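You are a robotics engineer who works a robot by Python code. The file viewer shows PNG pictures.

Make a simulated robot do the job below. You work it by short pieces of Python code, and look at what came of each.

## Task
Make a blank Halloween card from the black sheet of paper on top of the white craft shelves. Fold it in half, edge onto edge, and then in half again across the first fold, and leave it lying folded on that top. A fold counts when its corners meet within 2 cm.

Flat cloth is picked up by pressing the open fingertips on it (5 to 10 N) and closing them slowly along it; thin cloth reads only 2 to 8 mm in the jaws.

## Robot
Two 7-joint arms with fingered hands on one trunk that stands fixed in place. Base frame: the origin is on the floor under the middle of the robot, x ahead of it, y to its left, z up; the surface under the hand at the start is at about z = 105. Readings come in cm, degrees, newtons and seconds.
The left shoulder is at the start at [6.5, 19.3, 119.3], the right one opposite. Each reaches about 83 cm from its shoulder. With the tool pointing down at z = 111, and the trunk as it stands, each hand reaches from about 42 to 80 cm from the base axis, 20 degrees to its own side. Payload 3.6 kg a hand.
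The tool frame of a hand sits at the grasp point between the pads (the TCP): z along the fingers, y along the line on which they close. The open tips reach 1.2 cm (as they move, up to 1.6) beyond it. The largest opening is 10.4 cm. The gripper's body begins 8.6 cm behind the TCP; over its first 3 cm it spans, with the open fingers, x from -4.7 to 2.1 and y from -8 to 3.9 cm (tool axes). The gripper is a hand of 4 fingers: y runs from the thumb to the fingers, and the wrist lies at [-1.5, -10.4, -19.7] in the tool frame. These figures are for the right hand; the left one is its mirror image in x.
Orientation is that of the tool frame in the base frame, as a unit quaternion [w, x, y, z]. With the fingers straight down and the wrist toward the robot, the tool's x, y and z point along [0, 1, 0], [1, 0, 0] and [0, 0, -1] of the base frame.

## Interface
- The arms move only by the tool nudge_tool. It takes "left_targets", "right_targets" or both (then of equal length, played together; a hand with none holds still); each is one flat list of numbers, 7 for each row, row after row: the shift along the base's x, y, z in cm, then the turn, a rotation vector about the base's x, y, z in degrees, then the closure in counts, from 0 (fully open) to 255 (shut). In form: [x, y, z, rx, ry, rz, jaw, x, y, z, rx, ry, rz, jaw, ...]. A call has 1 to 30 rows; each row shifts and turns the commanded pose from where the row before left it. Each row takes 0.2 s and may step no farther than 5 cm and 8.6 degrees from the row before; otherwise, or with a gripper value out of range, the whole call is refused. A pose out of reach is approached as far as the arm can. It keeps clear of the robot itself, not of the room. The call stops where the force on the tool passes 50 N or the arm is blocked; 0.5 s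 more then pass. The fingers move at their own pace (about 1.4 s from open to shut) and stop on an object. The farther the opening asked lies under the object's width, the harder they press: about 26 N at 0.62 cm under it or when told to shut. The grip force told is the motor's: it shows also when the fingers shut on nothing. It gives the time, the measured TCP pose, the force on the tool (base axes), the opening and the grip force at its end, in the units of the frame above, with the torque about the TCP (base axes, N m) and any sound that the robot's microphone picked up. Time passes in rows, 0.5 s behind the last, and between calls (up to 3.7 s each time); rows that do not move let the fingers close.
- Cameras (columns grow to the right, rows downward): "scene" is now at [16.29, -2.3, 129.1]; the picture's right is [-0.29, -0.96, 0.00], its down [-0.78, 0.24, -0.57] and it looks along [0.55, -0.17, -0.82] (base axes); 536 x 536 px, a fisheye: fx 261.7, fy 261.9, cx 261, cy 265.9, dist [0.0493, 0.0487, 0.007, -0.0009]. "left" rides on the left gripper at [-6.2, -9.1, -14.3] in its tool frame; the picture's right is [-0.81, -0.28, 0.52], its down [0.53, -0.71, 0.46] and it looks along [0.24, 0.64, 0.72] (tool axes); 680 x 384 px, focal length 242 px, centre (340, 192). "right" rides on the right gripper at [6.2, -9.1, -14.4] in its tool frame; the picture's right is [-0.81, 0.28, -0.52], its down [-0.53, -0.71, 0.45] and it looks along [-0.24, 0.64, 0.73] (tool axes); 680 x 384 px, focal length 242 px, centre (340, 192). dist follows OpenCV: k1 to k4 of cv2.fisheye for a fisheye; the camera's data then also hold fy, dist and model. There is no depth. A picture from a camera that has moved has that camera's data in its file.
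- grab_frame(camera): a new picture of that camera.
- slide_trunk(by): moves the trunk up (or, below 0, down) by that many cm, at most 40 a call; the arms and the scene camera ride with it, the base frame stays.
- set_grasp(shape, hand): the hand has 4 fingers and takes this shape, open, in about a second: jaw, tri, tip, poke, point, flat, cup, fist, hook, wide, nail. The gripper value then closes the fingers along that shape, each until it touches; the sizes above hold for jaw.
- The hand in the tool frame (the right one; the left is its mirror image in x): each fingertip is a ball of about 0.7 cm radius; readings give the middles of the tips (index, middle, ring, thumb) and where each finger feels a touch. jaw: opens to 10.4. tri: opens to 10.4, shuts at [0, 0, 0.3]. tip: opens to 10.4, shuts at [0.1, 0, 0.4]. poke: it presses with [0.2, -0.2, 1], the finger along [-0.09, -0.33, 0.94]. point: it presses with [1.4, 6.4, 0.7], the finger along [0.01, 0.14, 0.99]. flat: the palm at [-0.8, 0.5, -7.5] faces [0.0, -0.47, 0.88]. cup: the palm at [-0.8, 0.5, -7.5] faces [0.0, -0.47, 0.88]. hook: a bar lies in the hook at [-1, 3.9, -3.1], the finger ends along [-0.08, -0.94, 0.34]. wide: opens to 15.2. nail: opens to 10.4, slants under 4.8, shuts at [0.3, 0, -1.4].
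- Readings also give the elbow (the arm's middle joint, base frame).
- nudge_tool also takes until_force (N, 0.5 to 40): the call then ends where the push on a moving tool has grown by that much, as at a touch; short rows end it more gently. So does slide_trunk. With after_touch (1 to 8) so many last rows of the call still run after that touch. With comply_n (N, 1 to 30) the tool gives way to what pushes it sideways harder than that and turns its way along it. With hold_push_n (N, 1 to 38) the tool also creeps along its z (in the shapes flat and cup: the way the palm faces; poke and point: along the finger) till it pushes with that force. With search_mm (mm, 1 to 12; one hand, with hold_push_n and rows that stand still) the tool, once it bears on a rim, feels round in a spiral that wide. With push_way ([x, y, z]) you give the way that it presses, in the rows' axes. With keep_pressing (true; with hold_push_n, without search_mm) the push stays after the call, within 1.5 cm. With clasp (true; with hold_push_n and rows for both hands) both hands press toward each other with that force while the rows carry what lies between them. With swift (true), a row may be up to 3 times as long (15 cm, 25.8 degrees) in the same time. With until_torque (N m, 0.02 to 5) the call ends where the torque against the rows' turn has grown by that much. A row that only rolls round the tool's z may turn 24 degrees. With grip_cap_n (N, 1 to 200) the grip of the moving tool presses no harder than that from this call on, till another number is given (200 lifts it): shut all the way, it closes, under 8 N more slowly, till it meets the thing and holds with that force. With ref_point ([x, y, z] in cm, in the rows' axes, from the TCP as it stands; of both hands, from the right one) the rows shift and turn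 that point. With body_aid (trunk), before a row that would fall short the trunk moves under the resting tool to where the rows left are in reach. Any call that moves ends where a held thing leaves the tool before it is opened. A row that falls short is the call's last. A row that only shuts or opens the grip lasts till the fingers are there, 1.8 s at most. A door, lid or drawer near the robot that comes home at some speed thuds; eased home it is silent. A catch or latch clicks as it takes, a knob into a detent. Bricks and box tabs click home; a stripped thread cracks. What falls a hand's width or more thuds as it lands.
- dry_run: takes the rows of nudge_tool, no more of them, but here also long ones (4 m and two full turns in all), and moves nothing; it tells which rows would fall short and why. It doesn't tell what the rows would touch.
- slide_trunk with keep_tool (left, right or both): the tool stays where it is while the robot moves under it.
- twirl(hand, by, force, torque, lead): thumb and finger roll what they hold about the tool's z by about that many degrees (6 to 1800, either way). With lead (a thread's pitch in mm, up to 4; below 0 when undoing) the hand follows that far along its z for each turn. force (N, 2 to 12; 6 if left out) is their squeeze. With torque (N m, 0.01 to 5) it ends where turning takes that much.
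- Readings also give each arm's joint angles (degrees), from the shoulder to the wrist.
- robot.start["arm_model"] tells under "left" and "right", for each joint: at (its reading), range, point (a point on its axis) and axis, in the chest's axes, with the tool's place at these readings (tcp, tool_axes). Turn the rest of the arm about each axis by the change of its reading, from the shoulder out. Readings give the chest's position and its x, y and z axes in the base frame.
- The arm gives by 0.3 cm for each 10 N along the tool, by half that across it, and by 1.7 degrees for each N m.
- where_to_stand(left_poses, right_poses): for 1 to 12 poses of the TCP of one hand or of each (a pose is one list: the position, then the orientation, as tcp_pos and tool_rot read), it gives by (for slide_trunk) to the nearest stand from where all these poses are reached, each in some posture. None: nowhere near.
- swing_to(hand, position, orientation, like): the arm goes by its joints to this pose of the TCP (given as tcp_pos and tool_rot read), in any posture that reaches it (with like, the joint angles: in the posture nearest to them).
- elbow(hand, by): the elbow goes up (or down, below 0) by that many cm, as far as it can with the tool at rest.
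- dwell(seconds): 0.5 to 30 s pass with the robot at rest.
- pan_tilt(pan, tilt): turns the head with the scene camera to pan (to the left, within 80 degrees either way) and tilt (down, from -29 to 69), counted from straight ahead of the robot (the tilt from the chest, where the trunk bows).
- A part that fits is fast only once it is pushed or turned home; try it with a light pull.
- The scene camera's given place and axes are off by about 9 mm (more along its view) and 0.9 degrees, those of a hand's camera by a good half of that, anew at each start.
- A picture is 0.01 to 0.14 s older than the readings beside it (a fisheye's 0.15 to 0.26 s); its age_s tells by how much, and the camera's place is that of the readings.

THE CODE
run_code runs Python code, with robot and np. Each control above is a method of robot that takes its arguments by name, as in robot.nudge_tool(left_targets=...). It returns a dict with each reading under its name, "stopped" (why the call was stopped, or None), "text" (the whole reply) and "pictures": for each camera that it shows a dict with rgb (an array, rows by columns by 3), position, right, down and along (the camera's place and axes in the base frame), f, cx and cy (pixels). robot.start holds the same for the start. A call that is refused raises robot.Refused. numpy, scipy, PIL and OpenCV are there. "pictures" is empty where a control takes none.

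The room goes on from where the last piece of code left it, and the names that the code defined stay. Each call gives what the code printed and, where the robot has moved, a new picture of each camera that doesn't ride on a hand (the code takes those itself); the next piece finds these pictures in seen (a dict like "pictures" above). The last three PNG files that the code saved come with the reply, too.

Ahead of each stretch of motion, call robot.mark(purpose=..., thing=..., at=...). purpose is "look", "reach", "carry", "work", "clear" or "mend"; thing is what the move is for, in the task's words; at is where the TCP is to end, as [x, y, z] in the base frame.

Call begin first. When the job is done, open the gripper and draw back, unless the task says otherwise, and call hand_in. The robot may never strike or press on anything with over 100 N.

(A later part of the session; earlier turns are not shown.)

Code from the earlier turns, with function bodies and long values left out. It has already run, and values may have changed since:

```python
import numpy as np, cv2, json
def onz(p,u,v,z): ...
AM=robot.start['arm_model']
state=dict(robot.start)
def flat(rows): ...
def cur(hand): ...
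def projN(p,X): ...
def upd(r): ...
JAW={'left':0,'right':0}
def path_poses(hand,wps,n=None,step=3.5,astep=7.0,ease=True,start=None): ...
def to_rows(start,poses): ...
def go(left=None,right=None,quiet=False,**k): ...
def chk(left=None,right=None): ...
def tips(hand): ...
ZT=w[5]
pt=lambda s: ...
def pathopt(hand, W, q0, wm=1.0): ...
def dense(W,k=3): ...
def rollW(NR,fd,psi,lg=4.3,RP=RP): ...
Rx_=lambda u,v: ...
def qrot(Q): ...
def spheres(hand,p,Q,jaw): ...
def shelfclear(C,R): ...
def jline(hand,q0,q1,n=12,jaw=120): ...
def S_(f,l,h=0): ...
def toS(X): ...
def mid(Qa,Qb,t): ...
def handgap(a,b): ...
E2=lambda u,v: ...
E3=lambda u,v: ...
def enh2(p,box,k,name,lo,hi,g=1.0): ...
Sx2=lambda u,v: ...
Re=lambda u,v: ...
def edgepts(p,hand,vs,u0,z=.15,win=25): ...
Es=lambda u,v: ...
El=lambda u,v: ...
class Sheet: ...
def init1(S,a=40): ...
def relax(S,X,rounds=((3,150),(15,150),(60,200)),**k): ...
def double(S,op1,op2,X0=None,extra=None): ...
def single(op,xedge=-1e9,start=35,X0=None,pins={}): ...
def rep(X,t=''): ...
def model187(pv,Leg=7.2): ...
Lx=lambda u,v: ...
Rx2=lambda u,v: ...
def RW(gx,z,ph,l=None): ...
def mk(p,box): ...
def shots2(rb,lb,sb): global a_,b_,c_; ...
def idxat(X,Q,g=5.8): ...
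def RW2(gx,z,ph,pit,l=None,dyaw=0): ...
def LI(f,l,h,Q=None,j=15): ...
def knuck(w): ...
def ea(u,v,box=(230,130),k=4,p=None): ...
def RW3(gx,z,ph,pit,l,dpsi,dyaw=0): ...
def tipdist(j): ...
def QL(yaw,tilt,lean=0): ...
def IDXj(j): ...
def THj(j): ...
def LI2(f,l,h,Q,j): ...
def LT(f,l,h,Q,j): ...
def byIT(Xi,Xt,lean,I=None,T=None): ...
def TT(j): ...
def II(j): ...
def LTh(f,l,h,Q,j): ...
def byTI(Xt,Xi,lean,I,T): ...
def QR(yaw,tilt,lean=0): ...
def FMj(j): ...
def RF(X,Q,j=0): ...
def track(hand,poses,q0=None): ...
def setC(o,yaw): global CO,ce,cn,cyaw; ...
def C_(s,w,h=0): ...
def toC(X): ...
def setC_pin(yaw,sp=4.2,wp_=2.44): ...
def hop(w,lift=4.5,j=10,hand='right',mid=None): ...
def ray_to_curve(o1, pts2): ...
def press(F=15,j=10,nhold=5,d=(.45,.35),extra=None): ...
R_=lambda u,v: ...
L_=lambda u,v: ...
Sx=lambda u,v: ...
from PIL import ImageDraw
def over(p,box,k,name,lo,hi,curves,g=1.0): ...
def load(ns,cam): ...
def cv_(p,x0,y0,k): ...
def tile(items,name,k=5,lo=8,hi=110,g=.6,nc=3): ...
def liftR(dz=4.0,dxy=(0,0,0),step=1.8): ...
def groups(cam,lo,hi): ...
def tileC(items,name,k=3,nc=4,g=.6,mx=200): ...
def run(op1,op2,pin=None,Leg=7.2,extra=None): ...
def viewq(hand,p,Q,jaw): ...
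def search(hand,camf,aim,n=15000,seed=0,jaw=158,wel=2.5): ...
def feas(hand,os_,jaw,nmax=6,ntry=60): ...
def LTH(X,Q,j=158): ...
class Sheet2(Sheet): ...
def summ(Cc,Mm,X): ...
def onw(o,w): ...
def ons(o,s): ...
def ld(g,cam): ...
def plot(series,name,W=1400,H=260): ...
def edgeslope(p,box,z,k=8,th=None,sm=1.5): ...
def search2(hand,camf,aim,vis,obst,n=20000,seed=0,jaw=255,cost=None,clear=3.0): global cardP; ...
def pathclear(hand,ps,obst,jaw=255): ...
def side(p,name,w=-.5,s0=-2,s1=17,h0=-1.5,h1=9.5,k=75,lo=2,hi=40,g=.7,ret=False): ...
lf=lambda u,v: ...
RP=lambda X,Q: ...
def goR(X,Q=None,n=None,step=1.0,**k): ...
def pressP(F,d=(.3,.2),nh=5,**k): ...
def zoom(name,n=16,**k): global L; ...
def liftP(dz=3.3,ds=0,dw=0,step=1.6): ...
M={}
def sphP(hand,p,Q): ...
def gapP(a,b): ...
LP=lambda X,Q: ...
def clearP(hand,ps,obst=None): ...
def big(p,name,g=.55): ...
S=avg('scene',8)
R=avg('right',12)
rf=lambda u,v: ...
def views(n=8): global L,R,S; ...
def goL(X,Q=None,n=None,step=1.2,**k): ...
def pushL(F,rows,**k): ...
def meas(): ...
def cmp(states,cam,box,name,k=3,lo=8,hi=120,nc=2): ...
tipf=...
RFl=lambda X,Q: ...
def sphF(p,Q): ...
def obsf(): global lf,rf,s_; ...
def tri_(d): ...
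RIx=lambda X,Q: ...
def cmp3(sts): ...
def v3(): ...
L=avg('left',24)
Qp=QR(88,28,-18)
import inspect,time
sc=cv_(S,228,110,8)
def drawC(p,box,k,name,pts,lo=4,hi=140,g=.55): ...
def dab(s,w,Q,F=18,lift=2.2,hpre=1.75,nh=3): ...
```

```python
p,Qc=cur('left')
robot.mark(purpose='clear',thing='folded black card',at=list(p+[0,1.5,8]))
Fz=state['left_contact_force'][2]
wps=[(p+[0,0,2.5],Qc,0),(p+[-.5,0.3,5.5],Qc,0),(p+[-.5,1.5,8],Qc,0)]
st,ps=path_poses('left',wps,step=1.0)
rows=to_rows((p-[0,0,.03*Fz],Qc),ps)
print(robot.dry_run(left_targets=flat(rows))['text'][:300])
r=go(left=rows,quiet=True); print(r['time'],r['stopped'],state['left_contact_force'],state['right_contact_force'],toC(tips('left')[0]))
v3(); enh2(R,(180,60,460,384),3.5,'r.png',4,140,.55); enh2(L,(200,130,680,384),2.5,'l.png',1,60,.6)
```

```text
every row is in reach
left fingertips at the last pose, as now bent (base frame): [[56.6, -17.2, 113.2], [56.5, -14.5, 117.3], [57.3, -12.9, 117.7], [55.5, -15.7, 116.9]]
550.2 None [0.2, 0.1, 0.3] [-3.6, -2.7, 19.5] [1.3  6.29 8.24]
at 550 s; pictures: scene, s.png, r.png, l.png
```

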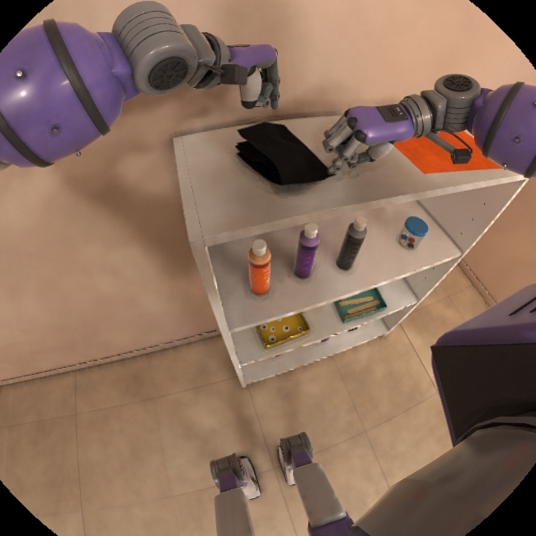

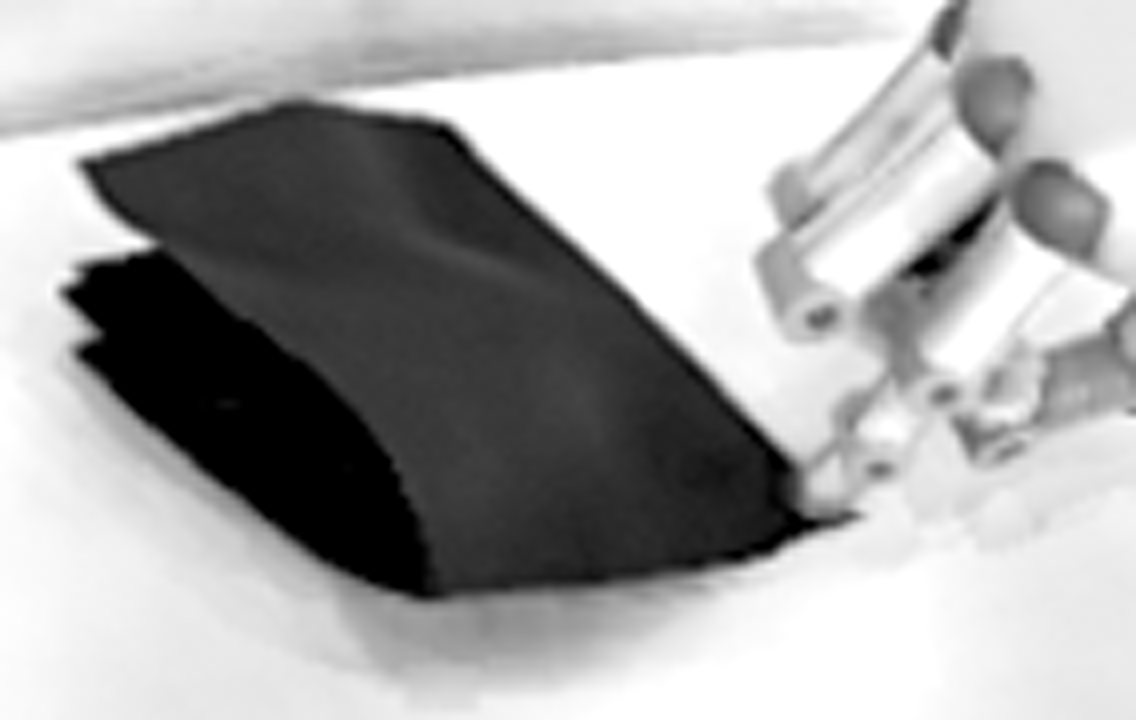

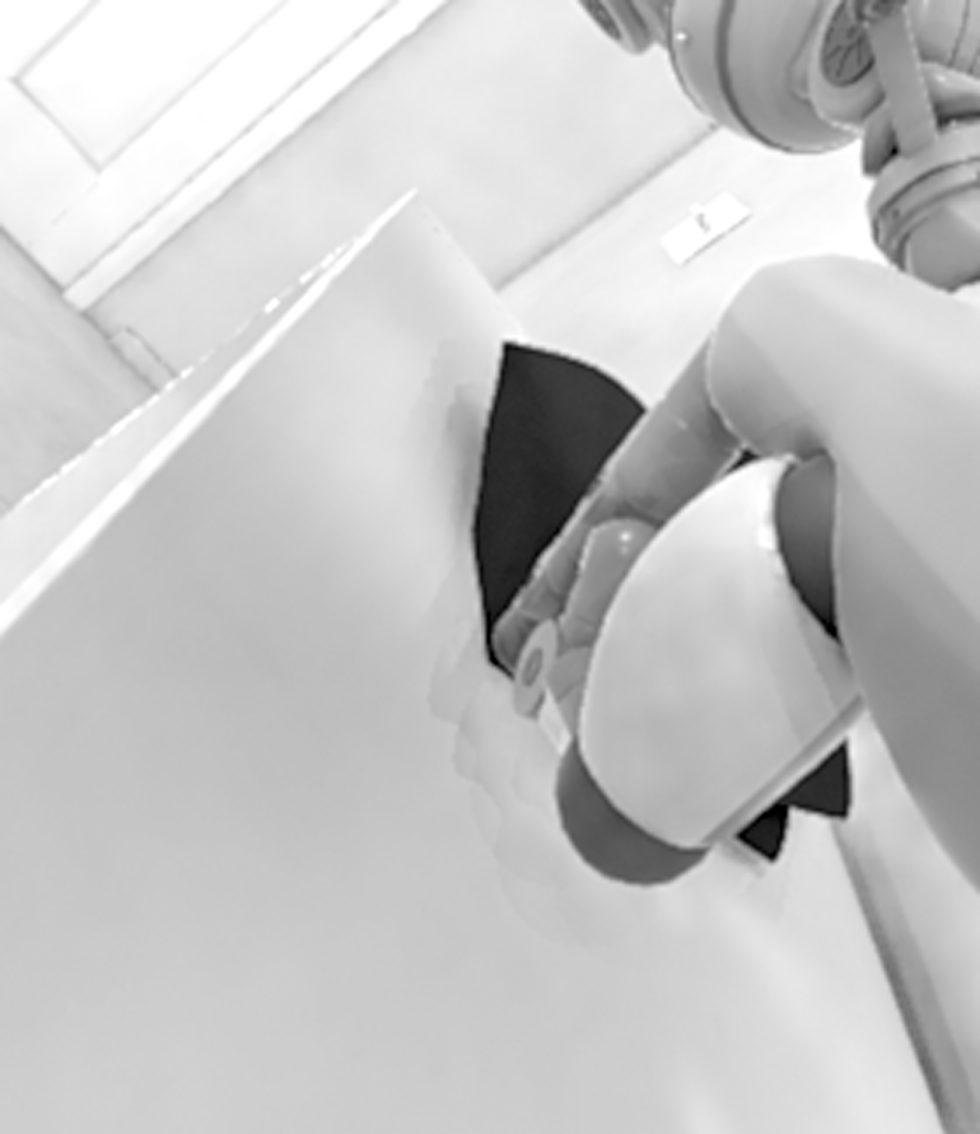

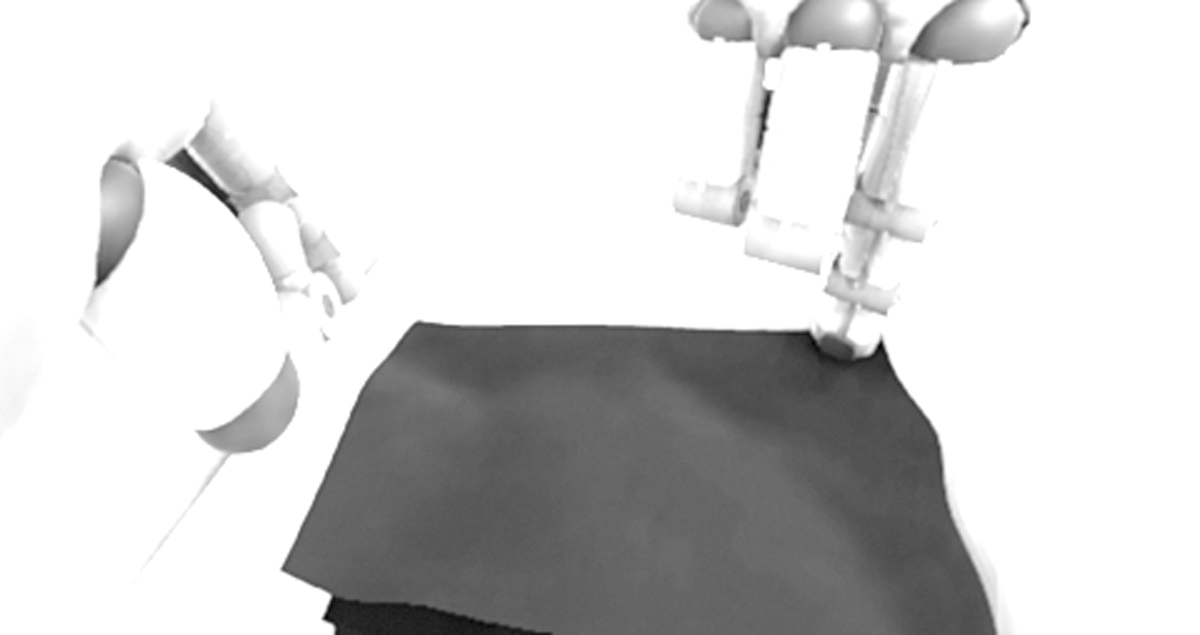

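```python
sc=cv_(S,228,110,8); lc=cv_(L,200,130,2.5); rc=cv_(R,180,60,3.5)
tri_({'c4':(sc(76,160),lc(283,570)),'rtop':(sc(452,125),lc(417,322),rc(848,817)),'rtop2':(sc(452,125),lc(417,322)),'nl':(sc(430,597),rc(505,343))})
print('rlow',[toC(onz(*rc(775,861),ZT+h)) for h in (0,.5,1)])
for nm,uv in dict(c1=(74,352),c2=(58,292),c3=(73,268)).items(): print(nm,[toC(onz(*sc(*uv),ZT+h)) for h in (0,1,2,3,4)])
print('l3',[toC(onz(*lc(323,618),ZT+h)) for h in (0,1,2,3,4)])
```

```text
c4 [ 55.93 -10.87 110.04] [ 1.13 -0.48  5.27] [0.02, 0.02]
rtop [ 59.7  -20.66 107.77] [-0.65  9.85  3.  ] [0.06, 0.09, 0.04]
rtop2 [ 59.24 -20.41 108.04] [-0.25  9.52  3.26] [0.03, 0.03]
nl [ 43.64 -13.92 106.92] [13.78  0.1   2.15] [0.09, 0.09]
rlow [array([-2.17,  9.33,  0.  ]), array([-0.48, 10.21,  0.5 ]), array([ 1.2 , 11.08,  1.  ])]
c1 [array([-0.2 , -0.25,  0.  ]), array([ 1.4 , -0.94,  1.  ]), array([ 3.  , -1.62,  2.  ]), array([ 4.6, -2.3,  3. ]), array([ 6.2 , -2.98,  4.  ])]
c2 [array([-2.94,  0.62,  0.  ]), array([-1.23, -0.09,  1.  ]), array([ 0.49, -0.81,  2.  ]), array([ 2.2 , -1.53,  3.  ]), array([ 3.91, -2.25,  4.  ])]
c3 [array([-3.84,  1.43,  0.  ]), array([-2.09,  0.68,  1.  ]), array([-0.34, -0.07,  2.  ]), array([ 1.41, -0.82,  3.  ]), array([ 3.16, -1.57,  4.  ])]
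l3 [array([-2.06,  0.4 ,  0.  ]), array([-1.11,  0.1 ,  1.  ]), array([-0.17, -0.2 ,  2.  ]), array([ 0.77, -0.5 ,  3.  ]), array([ 1.72, -0.79,  4.  ])]
at 550 s; pictures: none, as the robot has not moved
```

```python
from scipy.spatial.transform import Rotation as Rot
def q2R(q): return Rot.from_quat([q[1],q[2],q[3],q[0]]).as_matrix()
Qs=q2R([0.433,0.869,0.201,0.132])
camL=np.array([-6.2,-9.1,-14.3]); alL=np.array([.24,.64,.72])
for Q,p in ((Qs,np.array([57.6,-9.9,109.9])),(cur('left')[1],cur('left')[0])):
    print(toC(p),toC(p+Q@camL),[round(float(x),2) for x in (-(Q@alL)@ce,-(Q@alL)@cn,(Q@alL)[2])])
print(state['left_joint_angles'] if 'left_joint_angles' in state else [k for k in state])
```

```text
[-0.69 -1.11  5.13] [ 10.07 -15.58   5.9 ] [-0.5, 0.85, 0.1]
[1.21 6.   8.44] [13.23 -4.7  16.61] [-0.62, 0.71, -0.31]
['stopped', 'text', 'time', 'left_tcp_pos', 'left_tool_rot', 'left_contact_force', 'left_ft_torque', 'left_finger_gap', 'left_grip_force', 'left_shape', 'left_fingertips', 'left_joint angles', 'left_elbow', 'right_tcp_pos', 'right_tool_rot', 'right_contact_force', 'right_ft_torque', 'right_finger_gap', 'right_grip_force', 'right_shape', 'right_fingertips', 'right_joint angles', 'right_elbow', 'trunk travel left (down, up)', 'chest position', 'chest axes', 'head pan, tilt', 'pictures', 'arm_model', "right joints allow a turn about the tool's z of", 'stopped in row 5 (right hand)', 'left_mean force', 'right_mean force', "left joints allow a turn about the tool's z of", 'left_touch', 'left_still pressing with', 'right_touch', 'right_still pressing with', 'stopped in row 8 (left hand)', 'right hand out of reach, approached as far as the arm can', 'left hand out of reach, approached as far as the arm can']
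at 550 s; pictures: none, as the robot has not moved
```

```python
cardAll=np.array([C_(s,w,h) for s in np.arange(0,14.1,1) for w in np.arange(-1,11.6,1) for h in np.arange(0,5.6-max(0,w-5)*.35-max(0,s-8)*.4,.8)])
p,Qc=cur('left')
for tgt in (C_(-3,-2.0,5.0),C_(-2.5,-3,4.6),C_(-3.5,-1,4.6)):
    wps=[(C_(-1,2,9.5),Rot.from_matrix(Qc).inv().inv().as_matrix(),0),(C_(-2.8,-1.5,8),Qs,0),(tgt,Qs,0)]
    st,ps=path_poses('left',wps,step=3)
    print(toC(tgt+Qs@camL),clearP('left',ps))
    print(robot.dry_run(left_targets=flat(to_rows(st,ps)))['text'][:200])
```

```text
[  7.76 -16.47   5.77] [(3.2, 8.0), (3.7, 8.4), (3.9, 8.5), (4.0, 8.5), (4.0, 8.2), (3.8, 7.8), (3.5, 6.9), (2.7, 5.6), (2.2, 4.0)]
every row is in reach
left fingertips at the last pose, as now bent (base frame): [[59.7, -9.0, 109.9], [58.6, -4.8, 112.6], [59.6, -3.2, 112.8], [57.5, -5.9, 112.2]]
[  8.26 -17.47   5.37] [(3.2, 8.0), (3.7, 8.5), (3.9, 8.5), (4.0, 8.4), (4.0, 8.2), (3.7, 7.7), (3.4, 6.5), (2.4, 5.4), (2.0, 3.6)]
every row is in reach
left fingertips at the last pose, as now bent (base frame): [[59.0, -8.1, 109.5], [57.9, -3.9, 112.2], [58.9, -2.4, 112.5], [56.8, -5.0, 111.8]]
[  7.26 -15.47   5.37] [(3.2, 8.0), (3.7, 8.5), (3.9, 8.5), (4.0, 8.4), (3.9, 8.2), (3.7, 7.8), (3.4, 6.6), (2.7, 5.1), (2.3, 3.3)]
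every row is in reach
left fingertips at the last pose, as now bent (base frame): [[60.4, -9.9, 109.5], [59.3, -5.7, 112.2], [60.3, -4.2, 112.4], [58.2, -6.8, 111.8]]
at 550 s; pictures: scene
```

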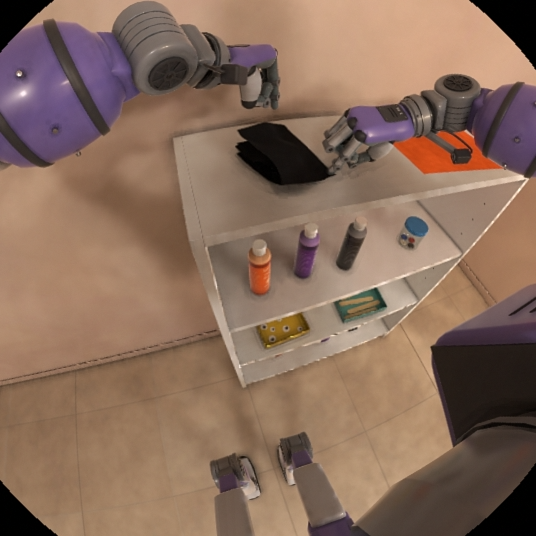

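```python
tgt=C_(-3.5,-1,4.6)
robot.mark(purpose='look',thing='corners of the folded black card',at=list(tgt))
p,Qc=cur('left')
wps=[(C_(-1,2,9.5),Qc,0),(C_(-2.8,-1.5,8),Qs,0),(tgt,Qs,0)]
st,ps=path_poses('left',wps,step=3); rowsL=to_rows(st,ps); n=len(rowsL)
pr,Qr=cur('right'); Fz=state['right_contact_force'][2]
st2,ps2=path_poses('right',[(pr+[0,0,3],Qr,0),(pr+[0,0,5]-cn*2.5,Qr,0)],n=n)
rowsR=to_rows((pr-[0,0,.03*Fz],Qr),ps2)
r=go(left=rowsL,right=rowsR,quiet=True); print(r['time'],r['stopped'],state['left_contact_force'],state['right_contact_force'])
views(12); enh2(S,(228,110,370,200),8,'s.png',8,120,.6); enh2(R,(180,60,460,384),3.5,'r.png',4,140,.55); side(L,'l.png',w=-.4,s0=-2,s1=16,h0=-1.5,h1=7.5,k=70)
```

```text
553.2 None [-0.7, -0.3, -1.0] [-0.5, 0.1, -0.3]
at 553 s; pictures: scene, s.png, r.png, l.png
```

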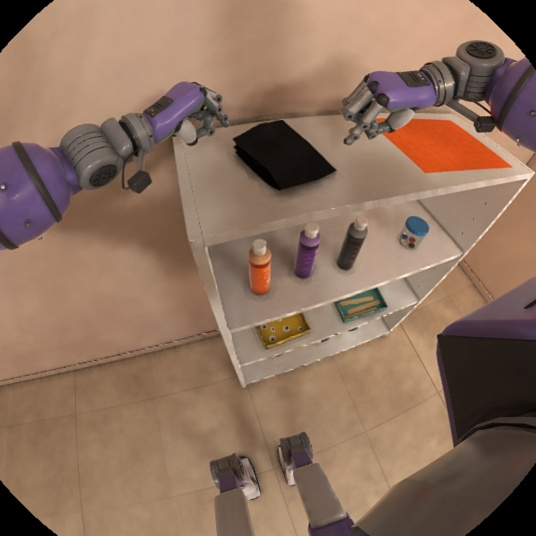

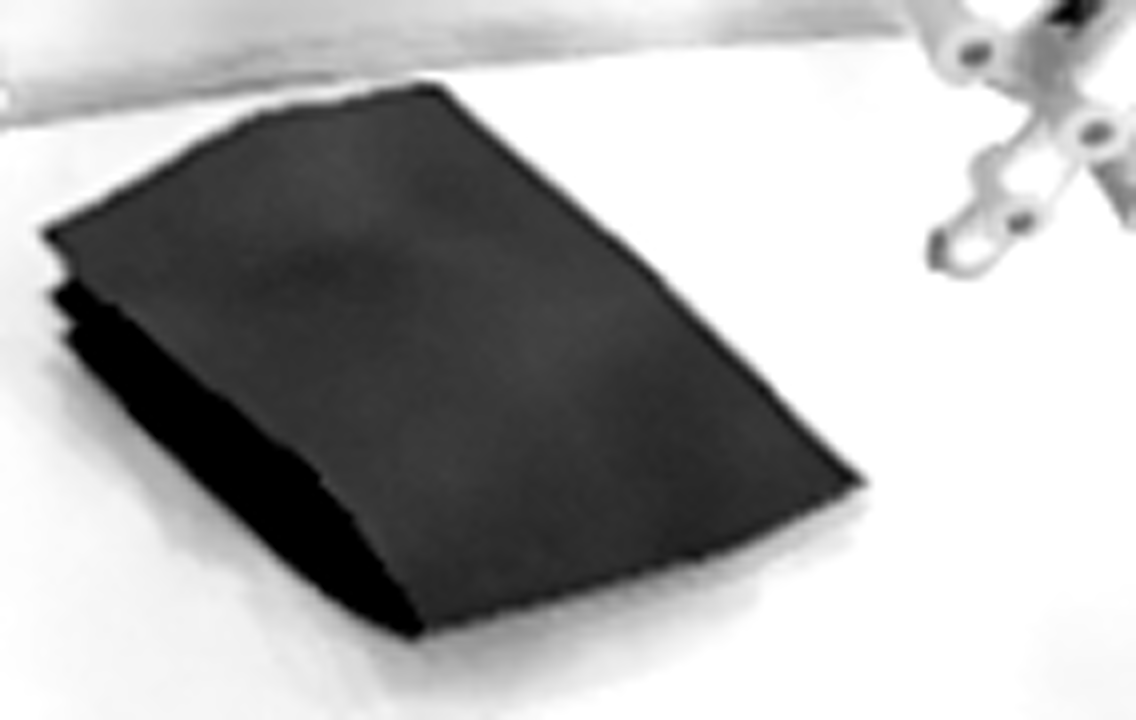

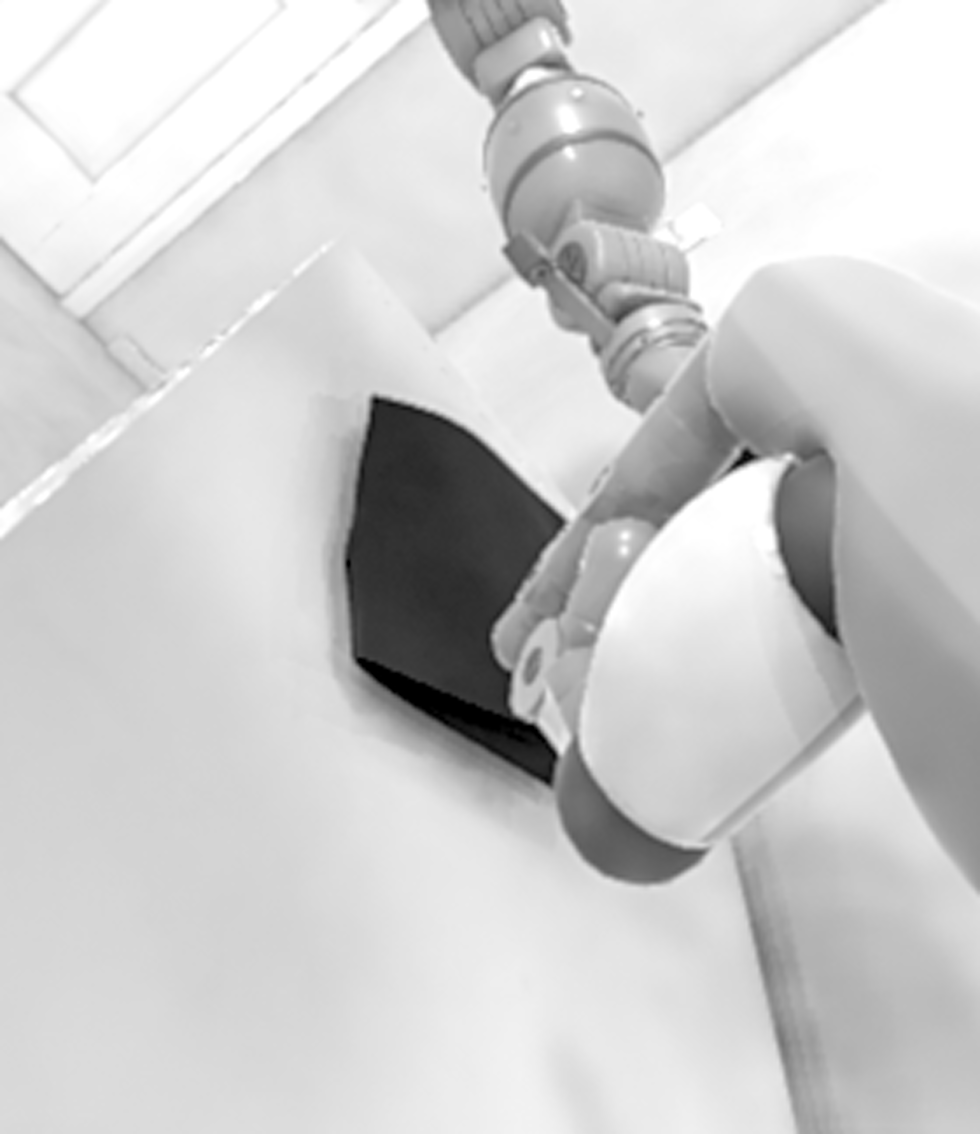

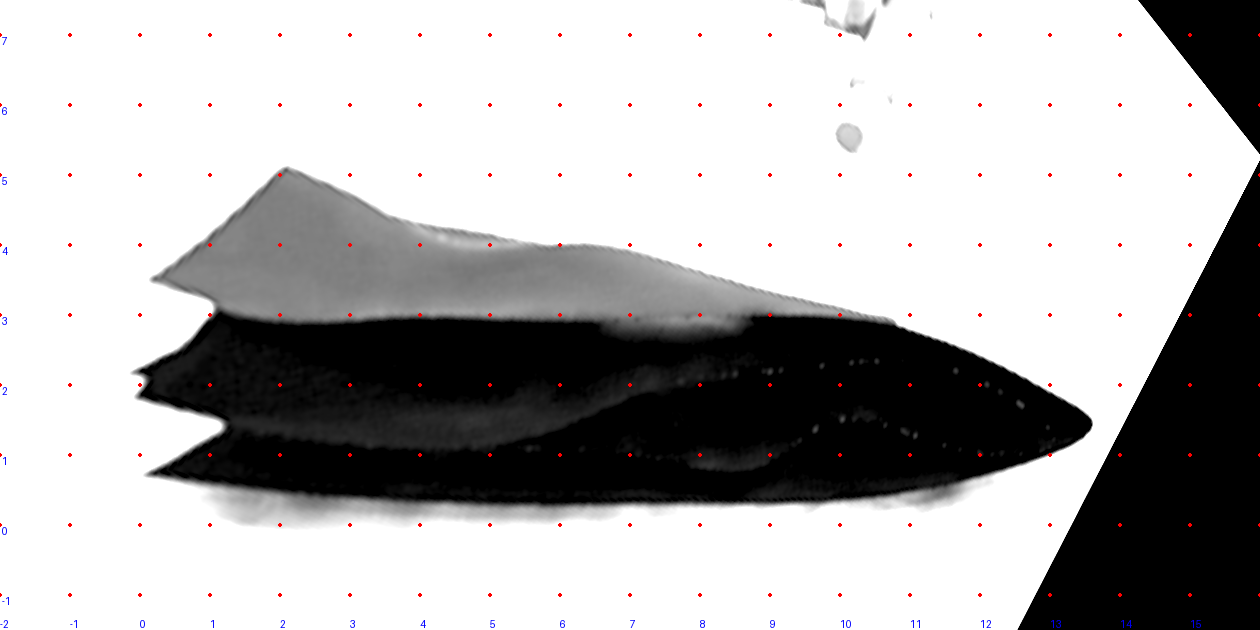

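```python
sc=cv_(S,228,110,8); rc=cv_(R,180,60,3.5)
def sidef(L,w,s0,h1,k): 
    return lambda u,v:(L,*projN(L,C_(s0+u/k,w,h1-v/k)[None])[0])
lf=sidef(L,-.4,-2,7.5,70)
tri_({'c4':(sc(40,234),lf(149,279)),'c3':(sc(66,282),lf(131,373)),'c2':(sc(47,295),lf(135,397)),'c1':(sc(60,338),lf(145,474)),'nl':(sc(418,637),lf(1092,425),rc(372,397)),
 'kink':(sc(258,112),lf(287,167)),'rt':(sc(438,83),lf(287,167)),'rt2':(sc(438,83),lf(345,193)),'rt3':(sc(438,83),lf(385,216)),'nr':(sc(868,484),rc(355,660))})
print(toC(L['position']),toC(R['position']))
# scene ray of the ridge end, drawn in the side view
im=side(L,'',w=-.4,s0=-2,s1=16,h0=-1.5,h1=7.5,k=70,lo=20,hi=110,g=1,ret=True); D=ImageDraw.Draw(im)
def tos(X):
    o=toC(L['position']); x=toC(X); t=(-.4-o[1])/(x[1]-o[1]); q=o+(x-o)*t; return ((q[0]+2)*70,(7.5-q[2])*70)
for uv,col in (((438,83),'lime'),((258,112),'cyan'),((640,255),'magenta'),((540,170),'orange'),((760,378),'yellow')):
    for h in np.arange(1,6.1,.5):
        X=onz(*sc(*uv),ZT+h); x,y=tos(X); D.ellipse([x-2,y-2,x+2,y+2],fill=col)
        if h%1==0: D.text((x+3,y),str(toC(X).round(1).tolist()),fill=col)
im.save('l.png')
```

```text
c4 [ 56.27 -10.03 108.29] [ 0.63 -1.24  3.52] [0.14, 0.14]
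c3 [ 56.98 -10.63 106.78] [ 0.06 -0.52  2.01] [0.23, 0.23]
c2 [ 56.59 -10.15 106.65] [ 0.34 -1.06  1.88] [0.13, 0.13]
c1 [ 56.62 -10.37 105.53] [ 0.36 -0.84  0.76] [0.13, 0.13]
nl [ 43.62 -13.67 106.06] [13.75 -0.16  1.29] [0.16, 0.08, 0.08]
kink [ 57.45 -15.15 109.66] [0.49 4.01 4.89] [0.06, 0.06]
rt [ 60.21 -20.12 109.05] [-1.25  9.42  4.28] [0.54, 0.54]
rt2 [ 59.   -19.9  108.97] [-0.1   8.97  4.2 ] [0.07, 0.07]
rt3 [ 58.15 -19.71 108.86] [0.69 8.62 4.09] [0.52, 0.52]
nr [ 46.45 -24.41 105.56] [13.08 10.93  0.79] [0.12, 0.12]
[  7.84 -15.76   5.74] [24.   25.48 12.59]
at 553 s; pictures: l.png
```

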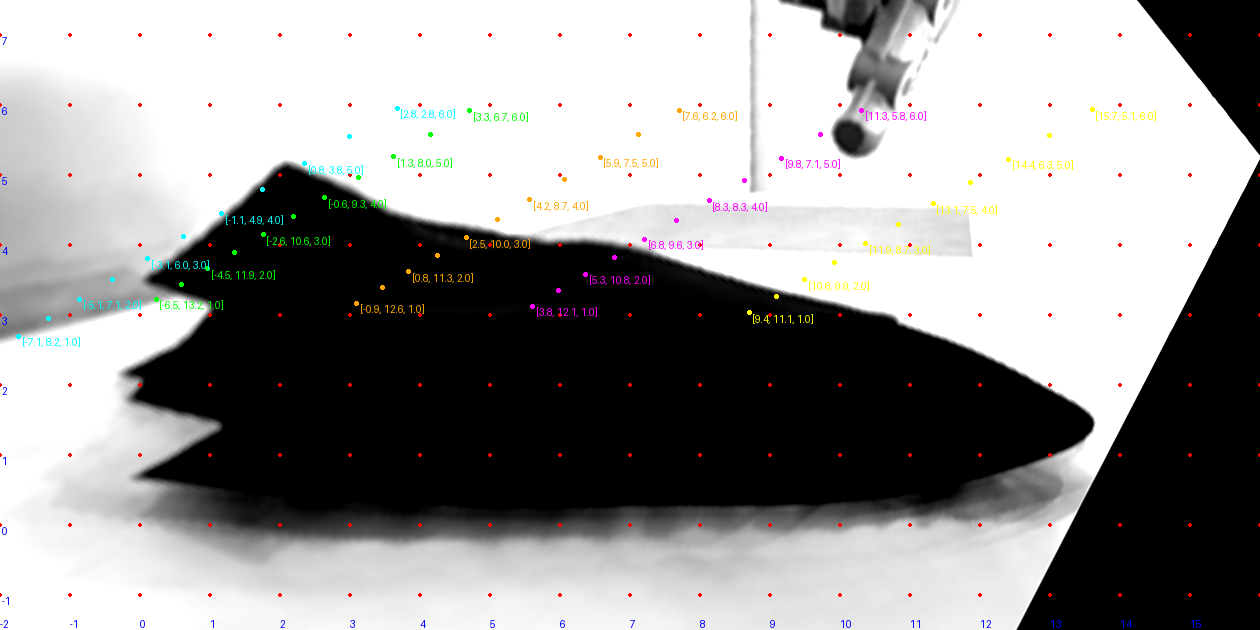

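```python
S0,L0,R0_=S,L,R
old={k:M[k].copy() for k in M}
setC([56.62,-10.37,ZT],14.5)
for k in ('c1','c2','c3','c4','nl','nr','kink','rt2'): print(k,toC(M[k]))
side(L,'l.png',w=0,s0=-2,s1=16,h0=-1.5,h1=7.5,k=70)
Qj=QR(14.5,0,0); print(Qj.round(2))
print(state['right_joint angles'])
wps=[(C_(12.5,7,9),QR(50,12,-8),0),(C_(12.3,2.2,8),Qj,0),(C_(12.3,2.2,1.5),Qj,0)]
st,ps=path_poses('right',wps,step=3)
d=robot.dry_run(right_targets=flat(to_rows(st,ps))); print(d['text'])
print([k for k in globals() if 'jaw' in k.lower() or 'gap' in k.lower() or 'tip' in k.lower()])
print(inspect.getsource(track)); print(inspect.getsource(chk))
```

```text
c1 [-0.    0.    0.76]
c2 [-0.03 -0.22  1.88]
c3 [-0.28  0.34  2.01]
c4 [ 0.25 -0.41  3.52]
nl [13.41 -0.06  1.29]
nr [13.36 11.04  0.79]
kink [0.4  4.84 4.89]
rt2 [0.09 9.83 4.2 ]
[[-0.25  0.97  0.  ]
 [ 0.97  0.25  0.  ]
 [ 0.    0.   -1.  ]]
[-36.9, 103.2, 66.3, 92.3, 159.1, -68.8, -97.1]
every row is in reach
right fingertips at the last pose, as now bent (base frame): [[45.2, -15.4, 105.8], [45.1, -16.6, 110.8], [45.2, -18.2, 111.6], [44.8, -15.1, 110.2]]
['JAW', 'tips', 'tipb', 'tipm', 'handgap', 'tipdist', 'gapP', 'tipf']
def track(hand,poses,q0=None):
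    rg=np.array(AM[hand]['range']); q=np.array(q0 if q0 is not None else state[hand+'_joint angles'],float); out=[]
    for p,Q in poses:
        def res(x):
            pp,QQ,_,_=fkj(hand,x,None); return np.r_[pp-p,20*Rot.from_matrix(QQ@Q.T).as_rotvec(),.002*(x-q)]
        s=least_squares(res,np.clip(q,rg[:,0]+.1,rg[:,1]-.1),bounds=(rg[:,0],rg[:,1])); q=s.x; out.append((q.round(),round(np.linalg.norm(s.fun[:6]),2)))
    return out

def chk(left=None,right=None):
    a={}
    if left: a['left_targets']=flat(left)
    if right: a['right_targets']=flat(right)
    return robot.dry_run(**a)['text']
at 553 s; pictures: scene, l.png
```

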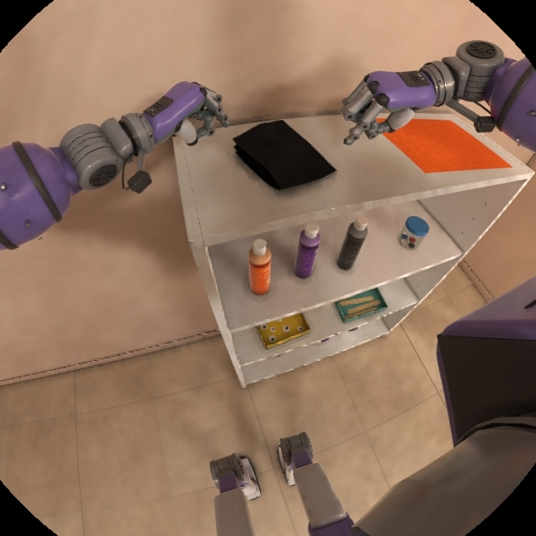

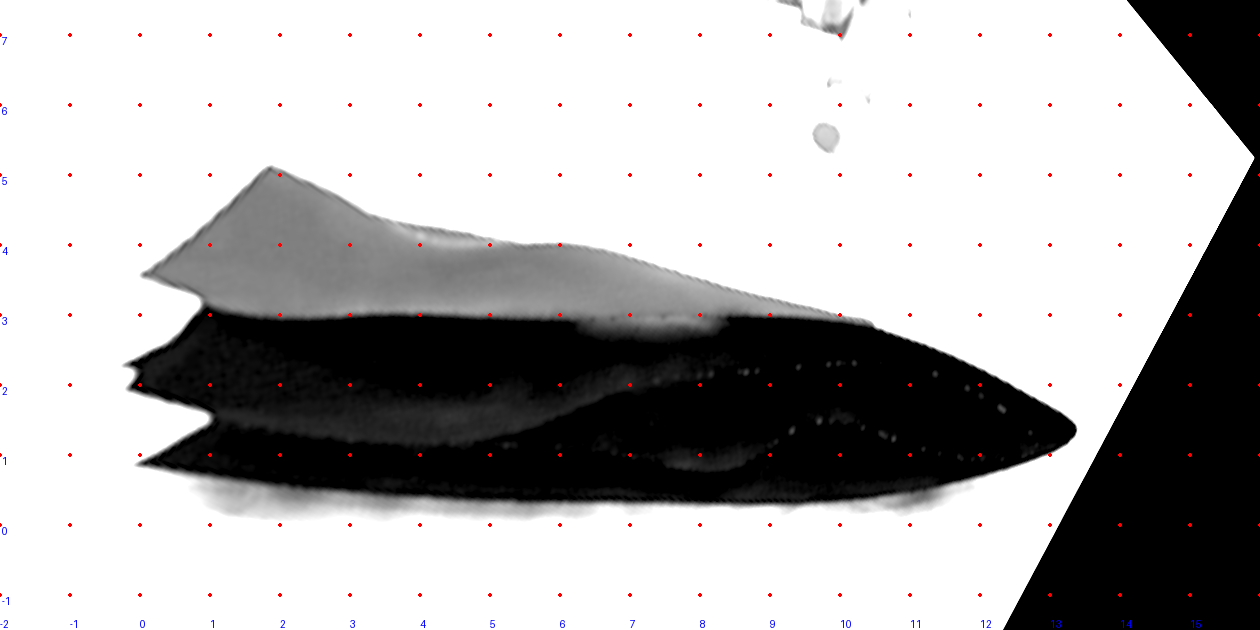

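```python
print(np.array(AM['right']['range']).T)
for q,e in track('right',[(x[0],x[1]) for x in ps]): print(q,e)
print([gapP(cur('left'),x) for x in ps])
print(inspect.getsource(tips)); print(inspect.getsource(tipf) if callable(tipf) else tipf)
cardAll=np.array([C_(s,w,h) for s in np.arange(0,13.6,1) for w in np.arange(-.4,11.6,1) for h in np.arange(0,min(5.0,4.2-(s-3)*.1,1.3+(13.4-s)*.5),.6)])
print(clearP('right',ps))
```

```text
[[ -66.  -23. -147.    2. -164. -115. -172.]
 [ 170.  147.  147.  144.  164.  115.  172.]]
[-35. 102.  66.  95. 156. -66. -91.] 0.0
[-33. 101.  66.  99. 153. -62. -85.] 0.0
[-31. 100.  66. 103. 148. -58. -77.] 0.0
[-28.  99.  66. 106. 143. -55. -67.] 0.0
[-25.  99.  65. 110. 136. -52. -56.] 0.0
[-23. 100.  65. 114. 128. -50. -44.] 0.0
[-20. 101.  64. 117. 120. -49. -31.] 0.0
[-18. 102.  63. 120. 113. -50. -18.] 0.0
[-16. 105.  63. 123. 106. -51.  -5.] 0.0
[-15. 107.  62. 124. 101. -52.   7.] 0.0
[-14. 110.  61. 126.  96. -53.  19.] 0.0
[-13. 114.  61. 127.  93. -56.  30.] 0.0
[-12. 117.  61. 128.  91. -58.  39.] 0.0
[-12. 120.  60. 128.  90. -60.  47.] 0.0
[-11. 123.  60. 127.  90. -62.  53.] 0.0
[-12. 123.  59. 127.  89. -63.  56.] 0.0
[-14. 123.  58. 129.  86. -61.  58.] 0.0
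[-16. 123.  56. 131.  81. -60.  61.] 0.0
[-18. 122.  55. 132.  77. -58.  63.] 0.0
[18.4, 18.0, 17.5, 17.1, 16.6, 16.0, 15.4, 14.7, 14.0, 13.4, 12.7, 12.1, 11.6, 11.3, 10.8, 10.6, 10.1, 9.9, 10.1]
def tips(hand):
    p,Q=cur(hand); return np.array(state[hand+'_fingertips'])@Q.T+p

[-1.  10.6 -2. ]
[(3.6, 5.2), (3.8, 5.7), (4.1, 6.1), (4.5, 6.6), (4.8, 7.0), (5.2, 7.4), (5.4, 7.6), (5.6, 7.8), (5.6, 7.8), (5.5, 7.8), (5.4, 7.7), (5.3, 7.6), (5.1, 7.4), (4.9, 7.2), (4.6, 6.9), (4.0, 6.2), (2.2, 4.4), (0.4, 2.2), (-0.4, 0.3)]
at 553 s; pictures: none, as the robot has not moved
```

```python
robot.mark(purpose='reach',thing='spine of the folded black card',at=list(C_(12.4,2.0,4.2)))
wps=[(C_(12.5,7,8.5),QR(50,12,-8),0),(C_(12.4,2.0,7.5),Qj,0)]
st,ps=path_poses('right',wps,step=3.5,astep=8)
r=go(right=to_rows(st,ps),quiet=True); print(r['time'],r['stopped'])
r=upd(robot.set_grasp(shape='jaw',hand='right')); JAW['right']=0
st,ps=path_poses('right',[(C_(12.4,2.0,4.4),Qj,150)],n=5)
r=go(right=to_rows(st,ps),quiet=True); print(r['time'],r['stopped'],state['right_finger_gap'],state['right_fingertips'],[toC(t) for t in tips('right')])
views(8); enh2(S,(228,110,370,200),8,'s.png',8,120,.6); big(R,'r.png'); side(L,'l.png',w=1.4,s0=-2,s1=17,h0=-1.5,h1=7.5,k=65,hi=120)
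```

```text
556.5 None
559.0 None 4.73 [[0.59, 2.86, 0.37], [-1.03, 3.02, 0.45], [-2.69, 3.02, -0.02], [-0.01, -3.24, 0.28]] [array([9.51, 1.25, 4.15]), array([9.34, 2.87, 4.07]), array([9.33, 4.53, 4.55]), array([15.61,  1.88,  4.26])]
at 559 s; pictures: scene, s.png, r.png, l.png
```

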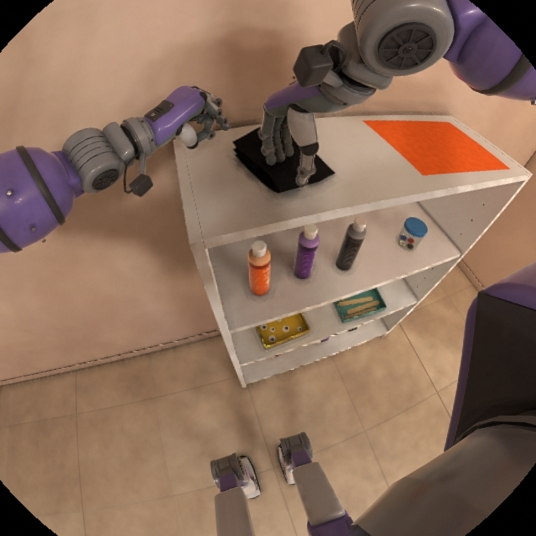

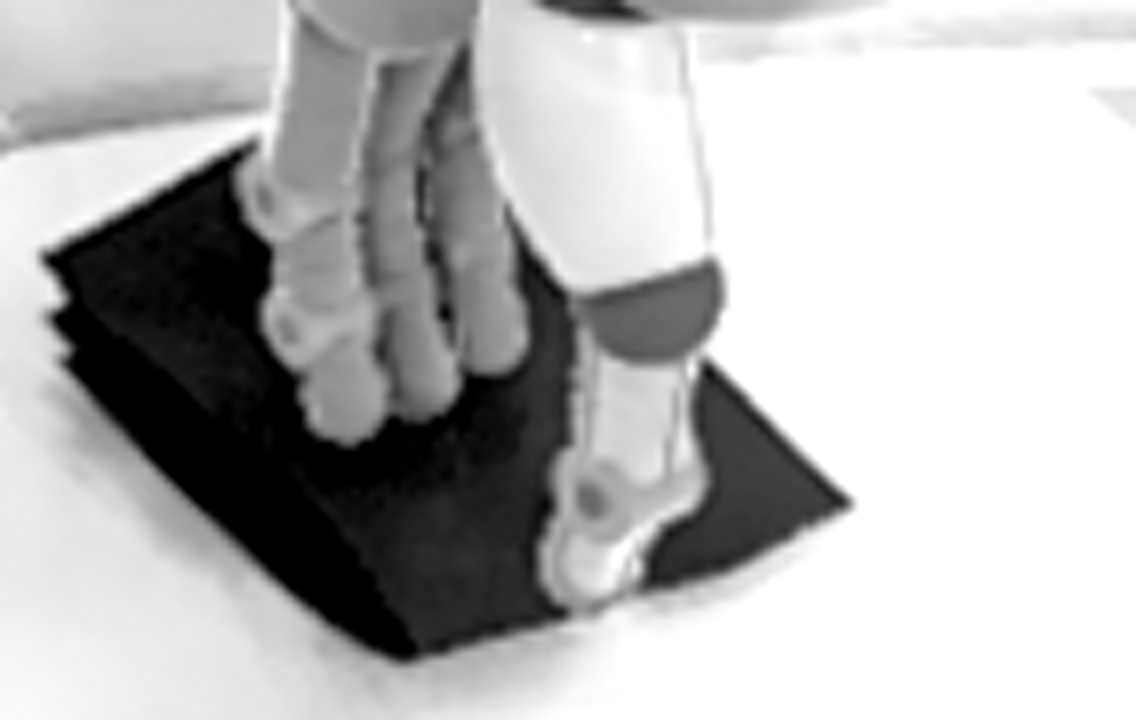

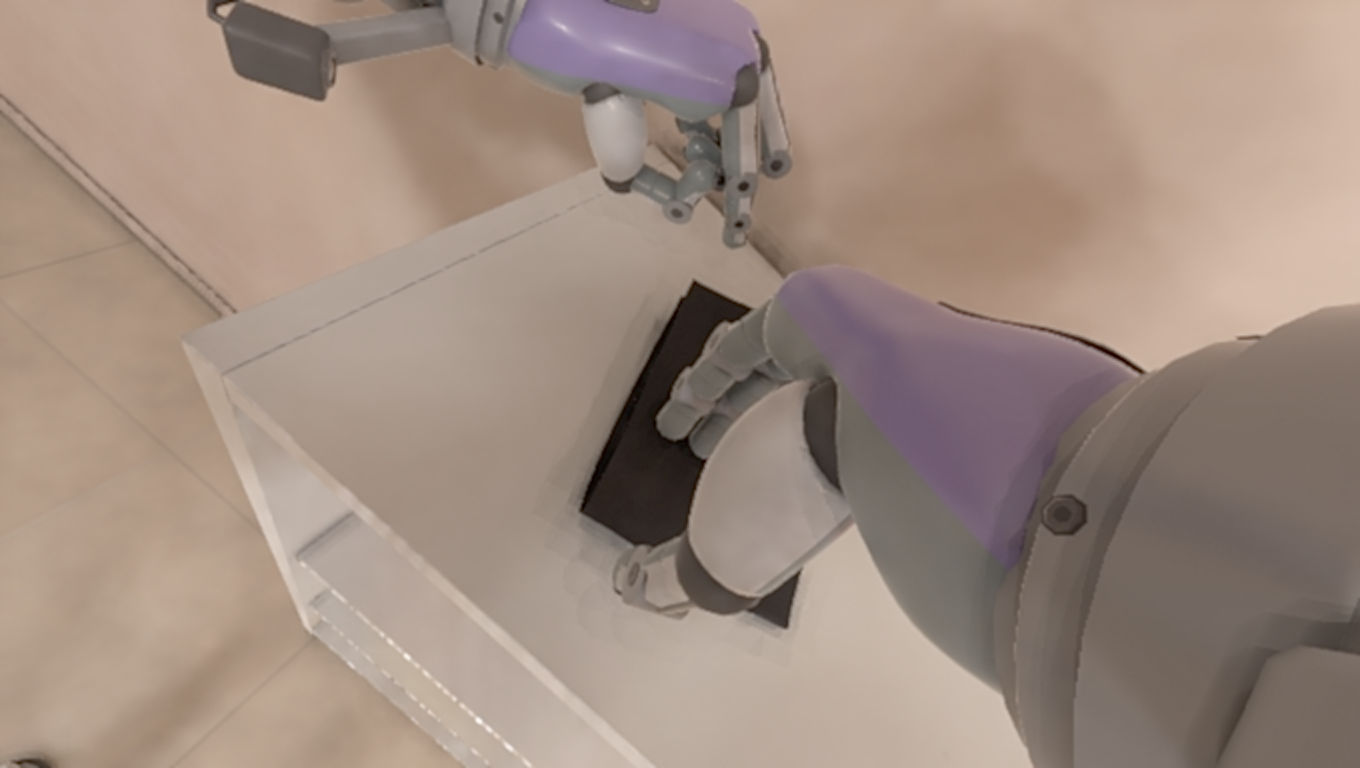

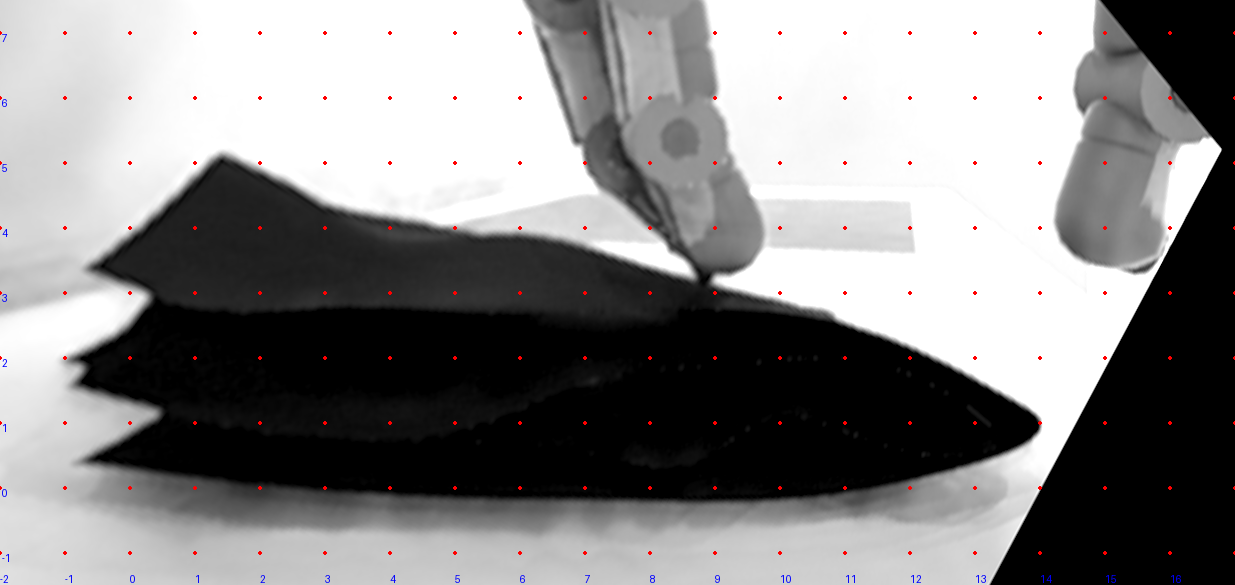

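```python
Qj2=QR(14.5,3.5,2)
robot.mark(purpose='work',thing='spine of the folded black card',at=list(C_(12.6,2.0,1.2)))
st,ps=path_poses('right',[(C_(12.6,2.0,3.6),Qj2,171),(C_(12.6,2.0,1.8),Qj2,171)],n=5)
r=go(right=to_rows(st,ps),quiet=True)
r=go(right=[[0,0,-x,0,0,0,171] for x in (.25,.2,0,0,0)],hold_push_n=7,push_way=[0,0,-1],keep_pressing=True,quiet=True)
def rep(w=.5,hi=100,n=8):
    print(state['time'],state['stopped'],state['right_finger_gap'],state['right_contact_force'],state.get('right_touch'),[toC(t).tolist() for t in tips('right')])
    views(n); enh2(S,(228,110,370,200),8,'s.png',8,120,.6); enh2(R,(240,120,440,340),4,'r.png',4,140,.55); side(L,'l.png',w=w,s0=-2,s1=17,h0=-1.5,h1=7.5,k=65,hi=hi,g=.55)
rep()
```

```text
561.6 None 3.41 [0.6, -0.7, 5.2] [None, None, None, [0.32, -2.78, 1.26]] [[10.3, 1.21, 1.37], [10.24, 2.99, 1.3], [10.18, 4.57, 1.55], [15.13, 1.78, 1.06]]
at 562 s; pictures: scene, s.png, r.png, l.png
```

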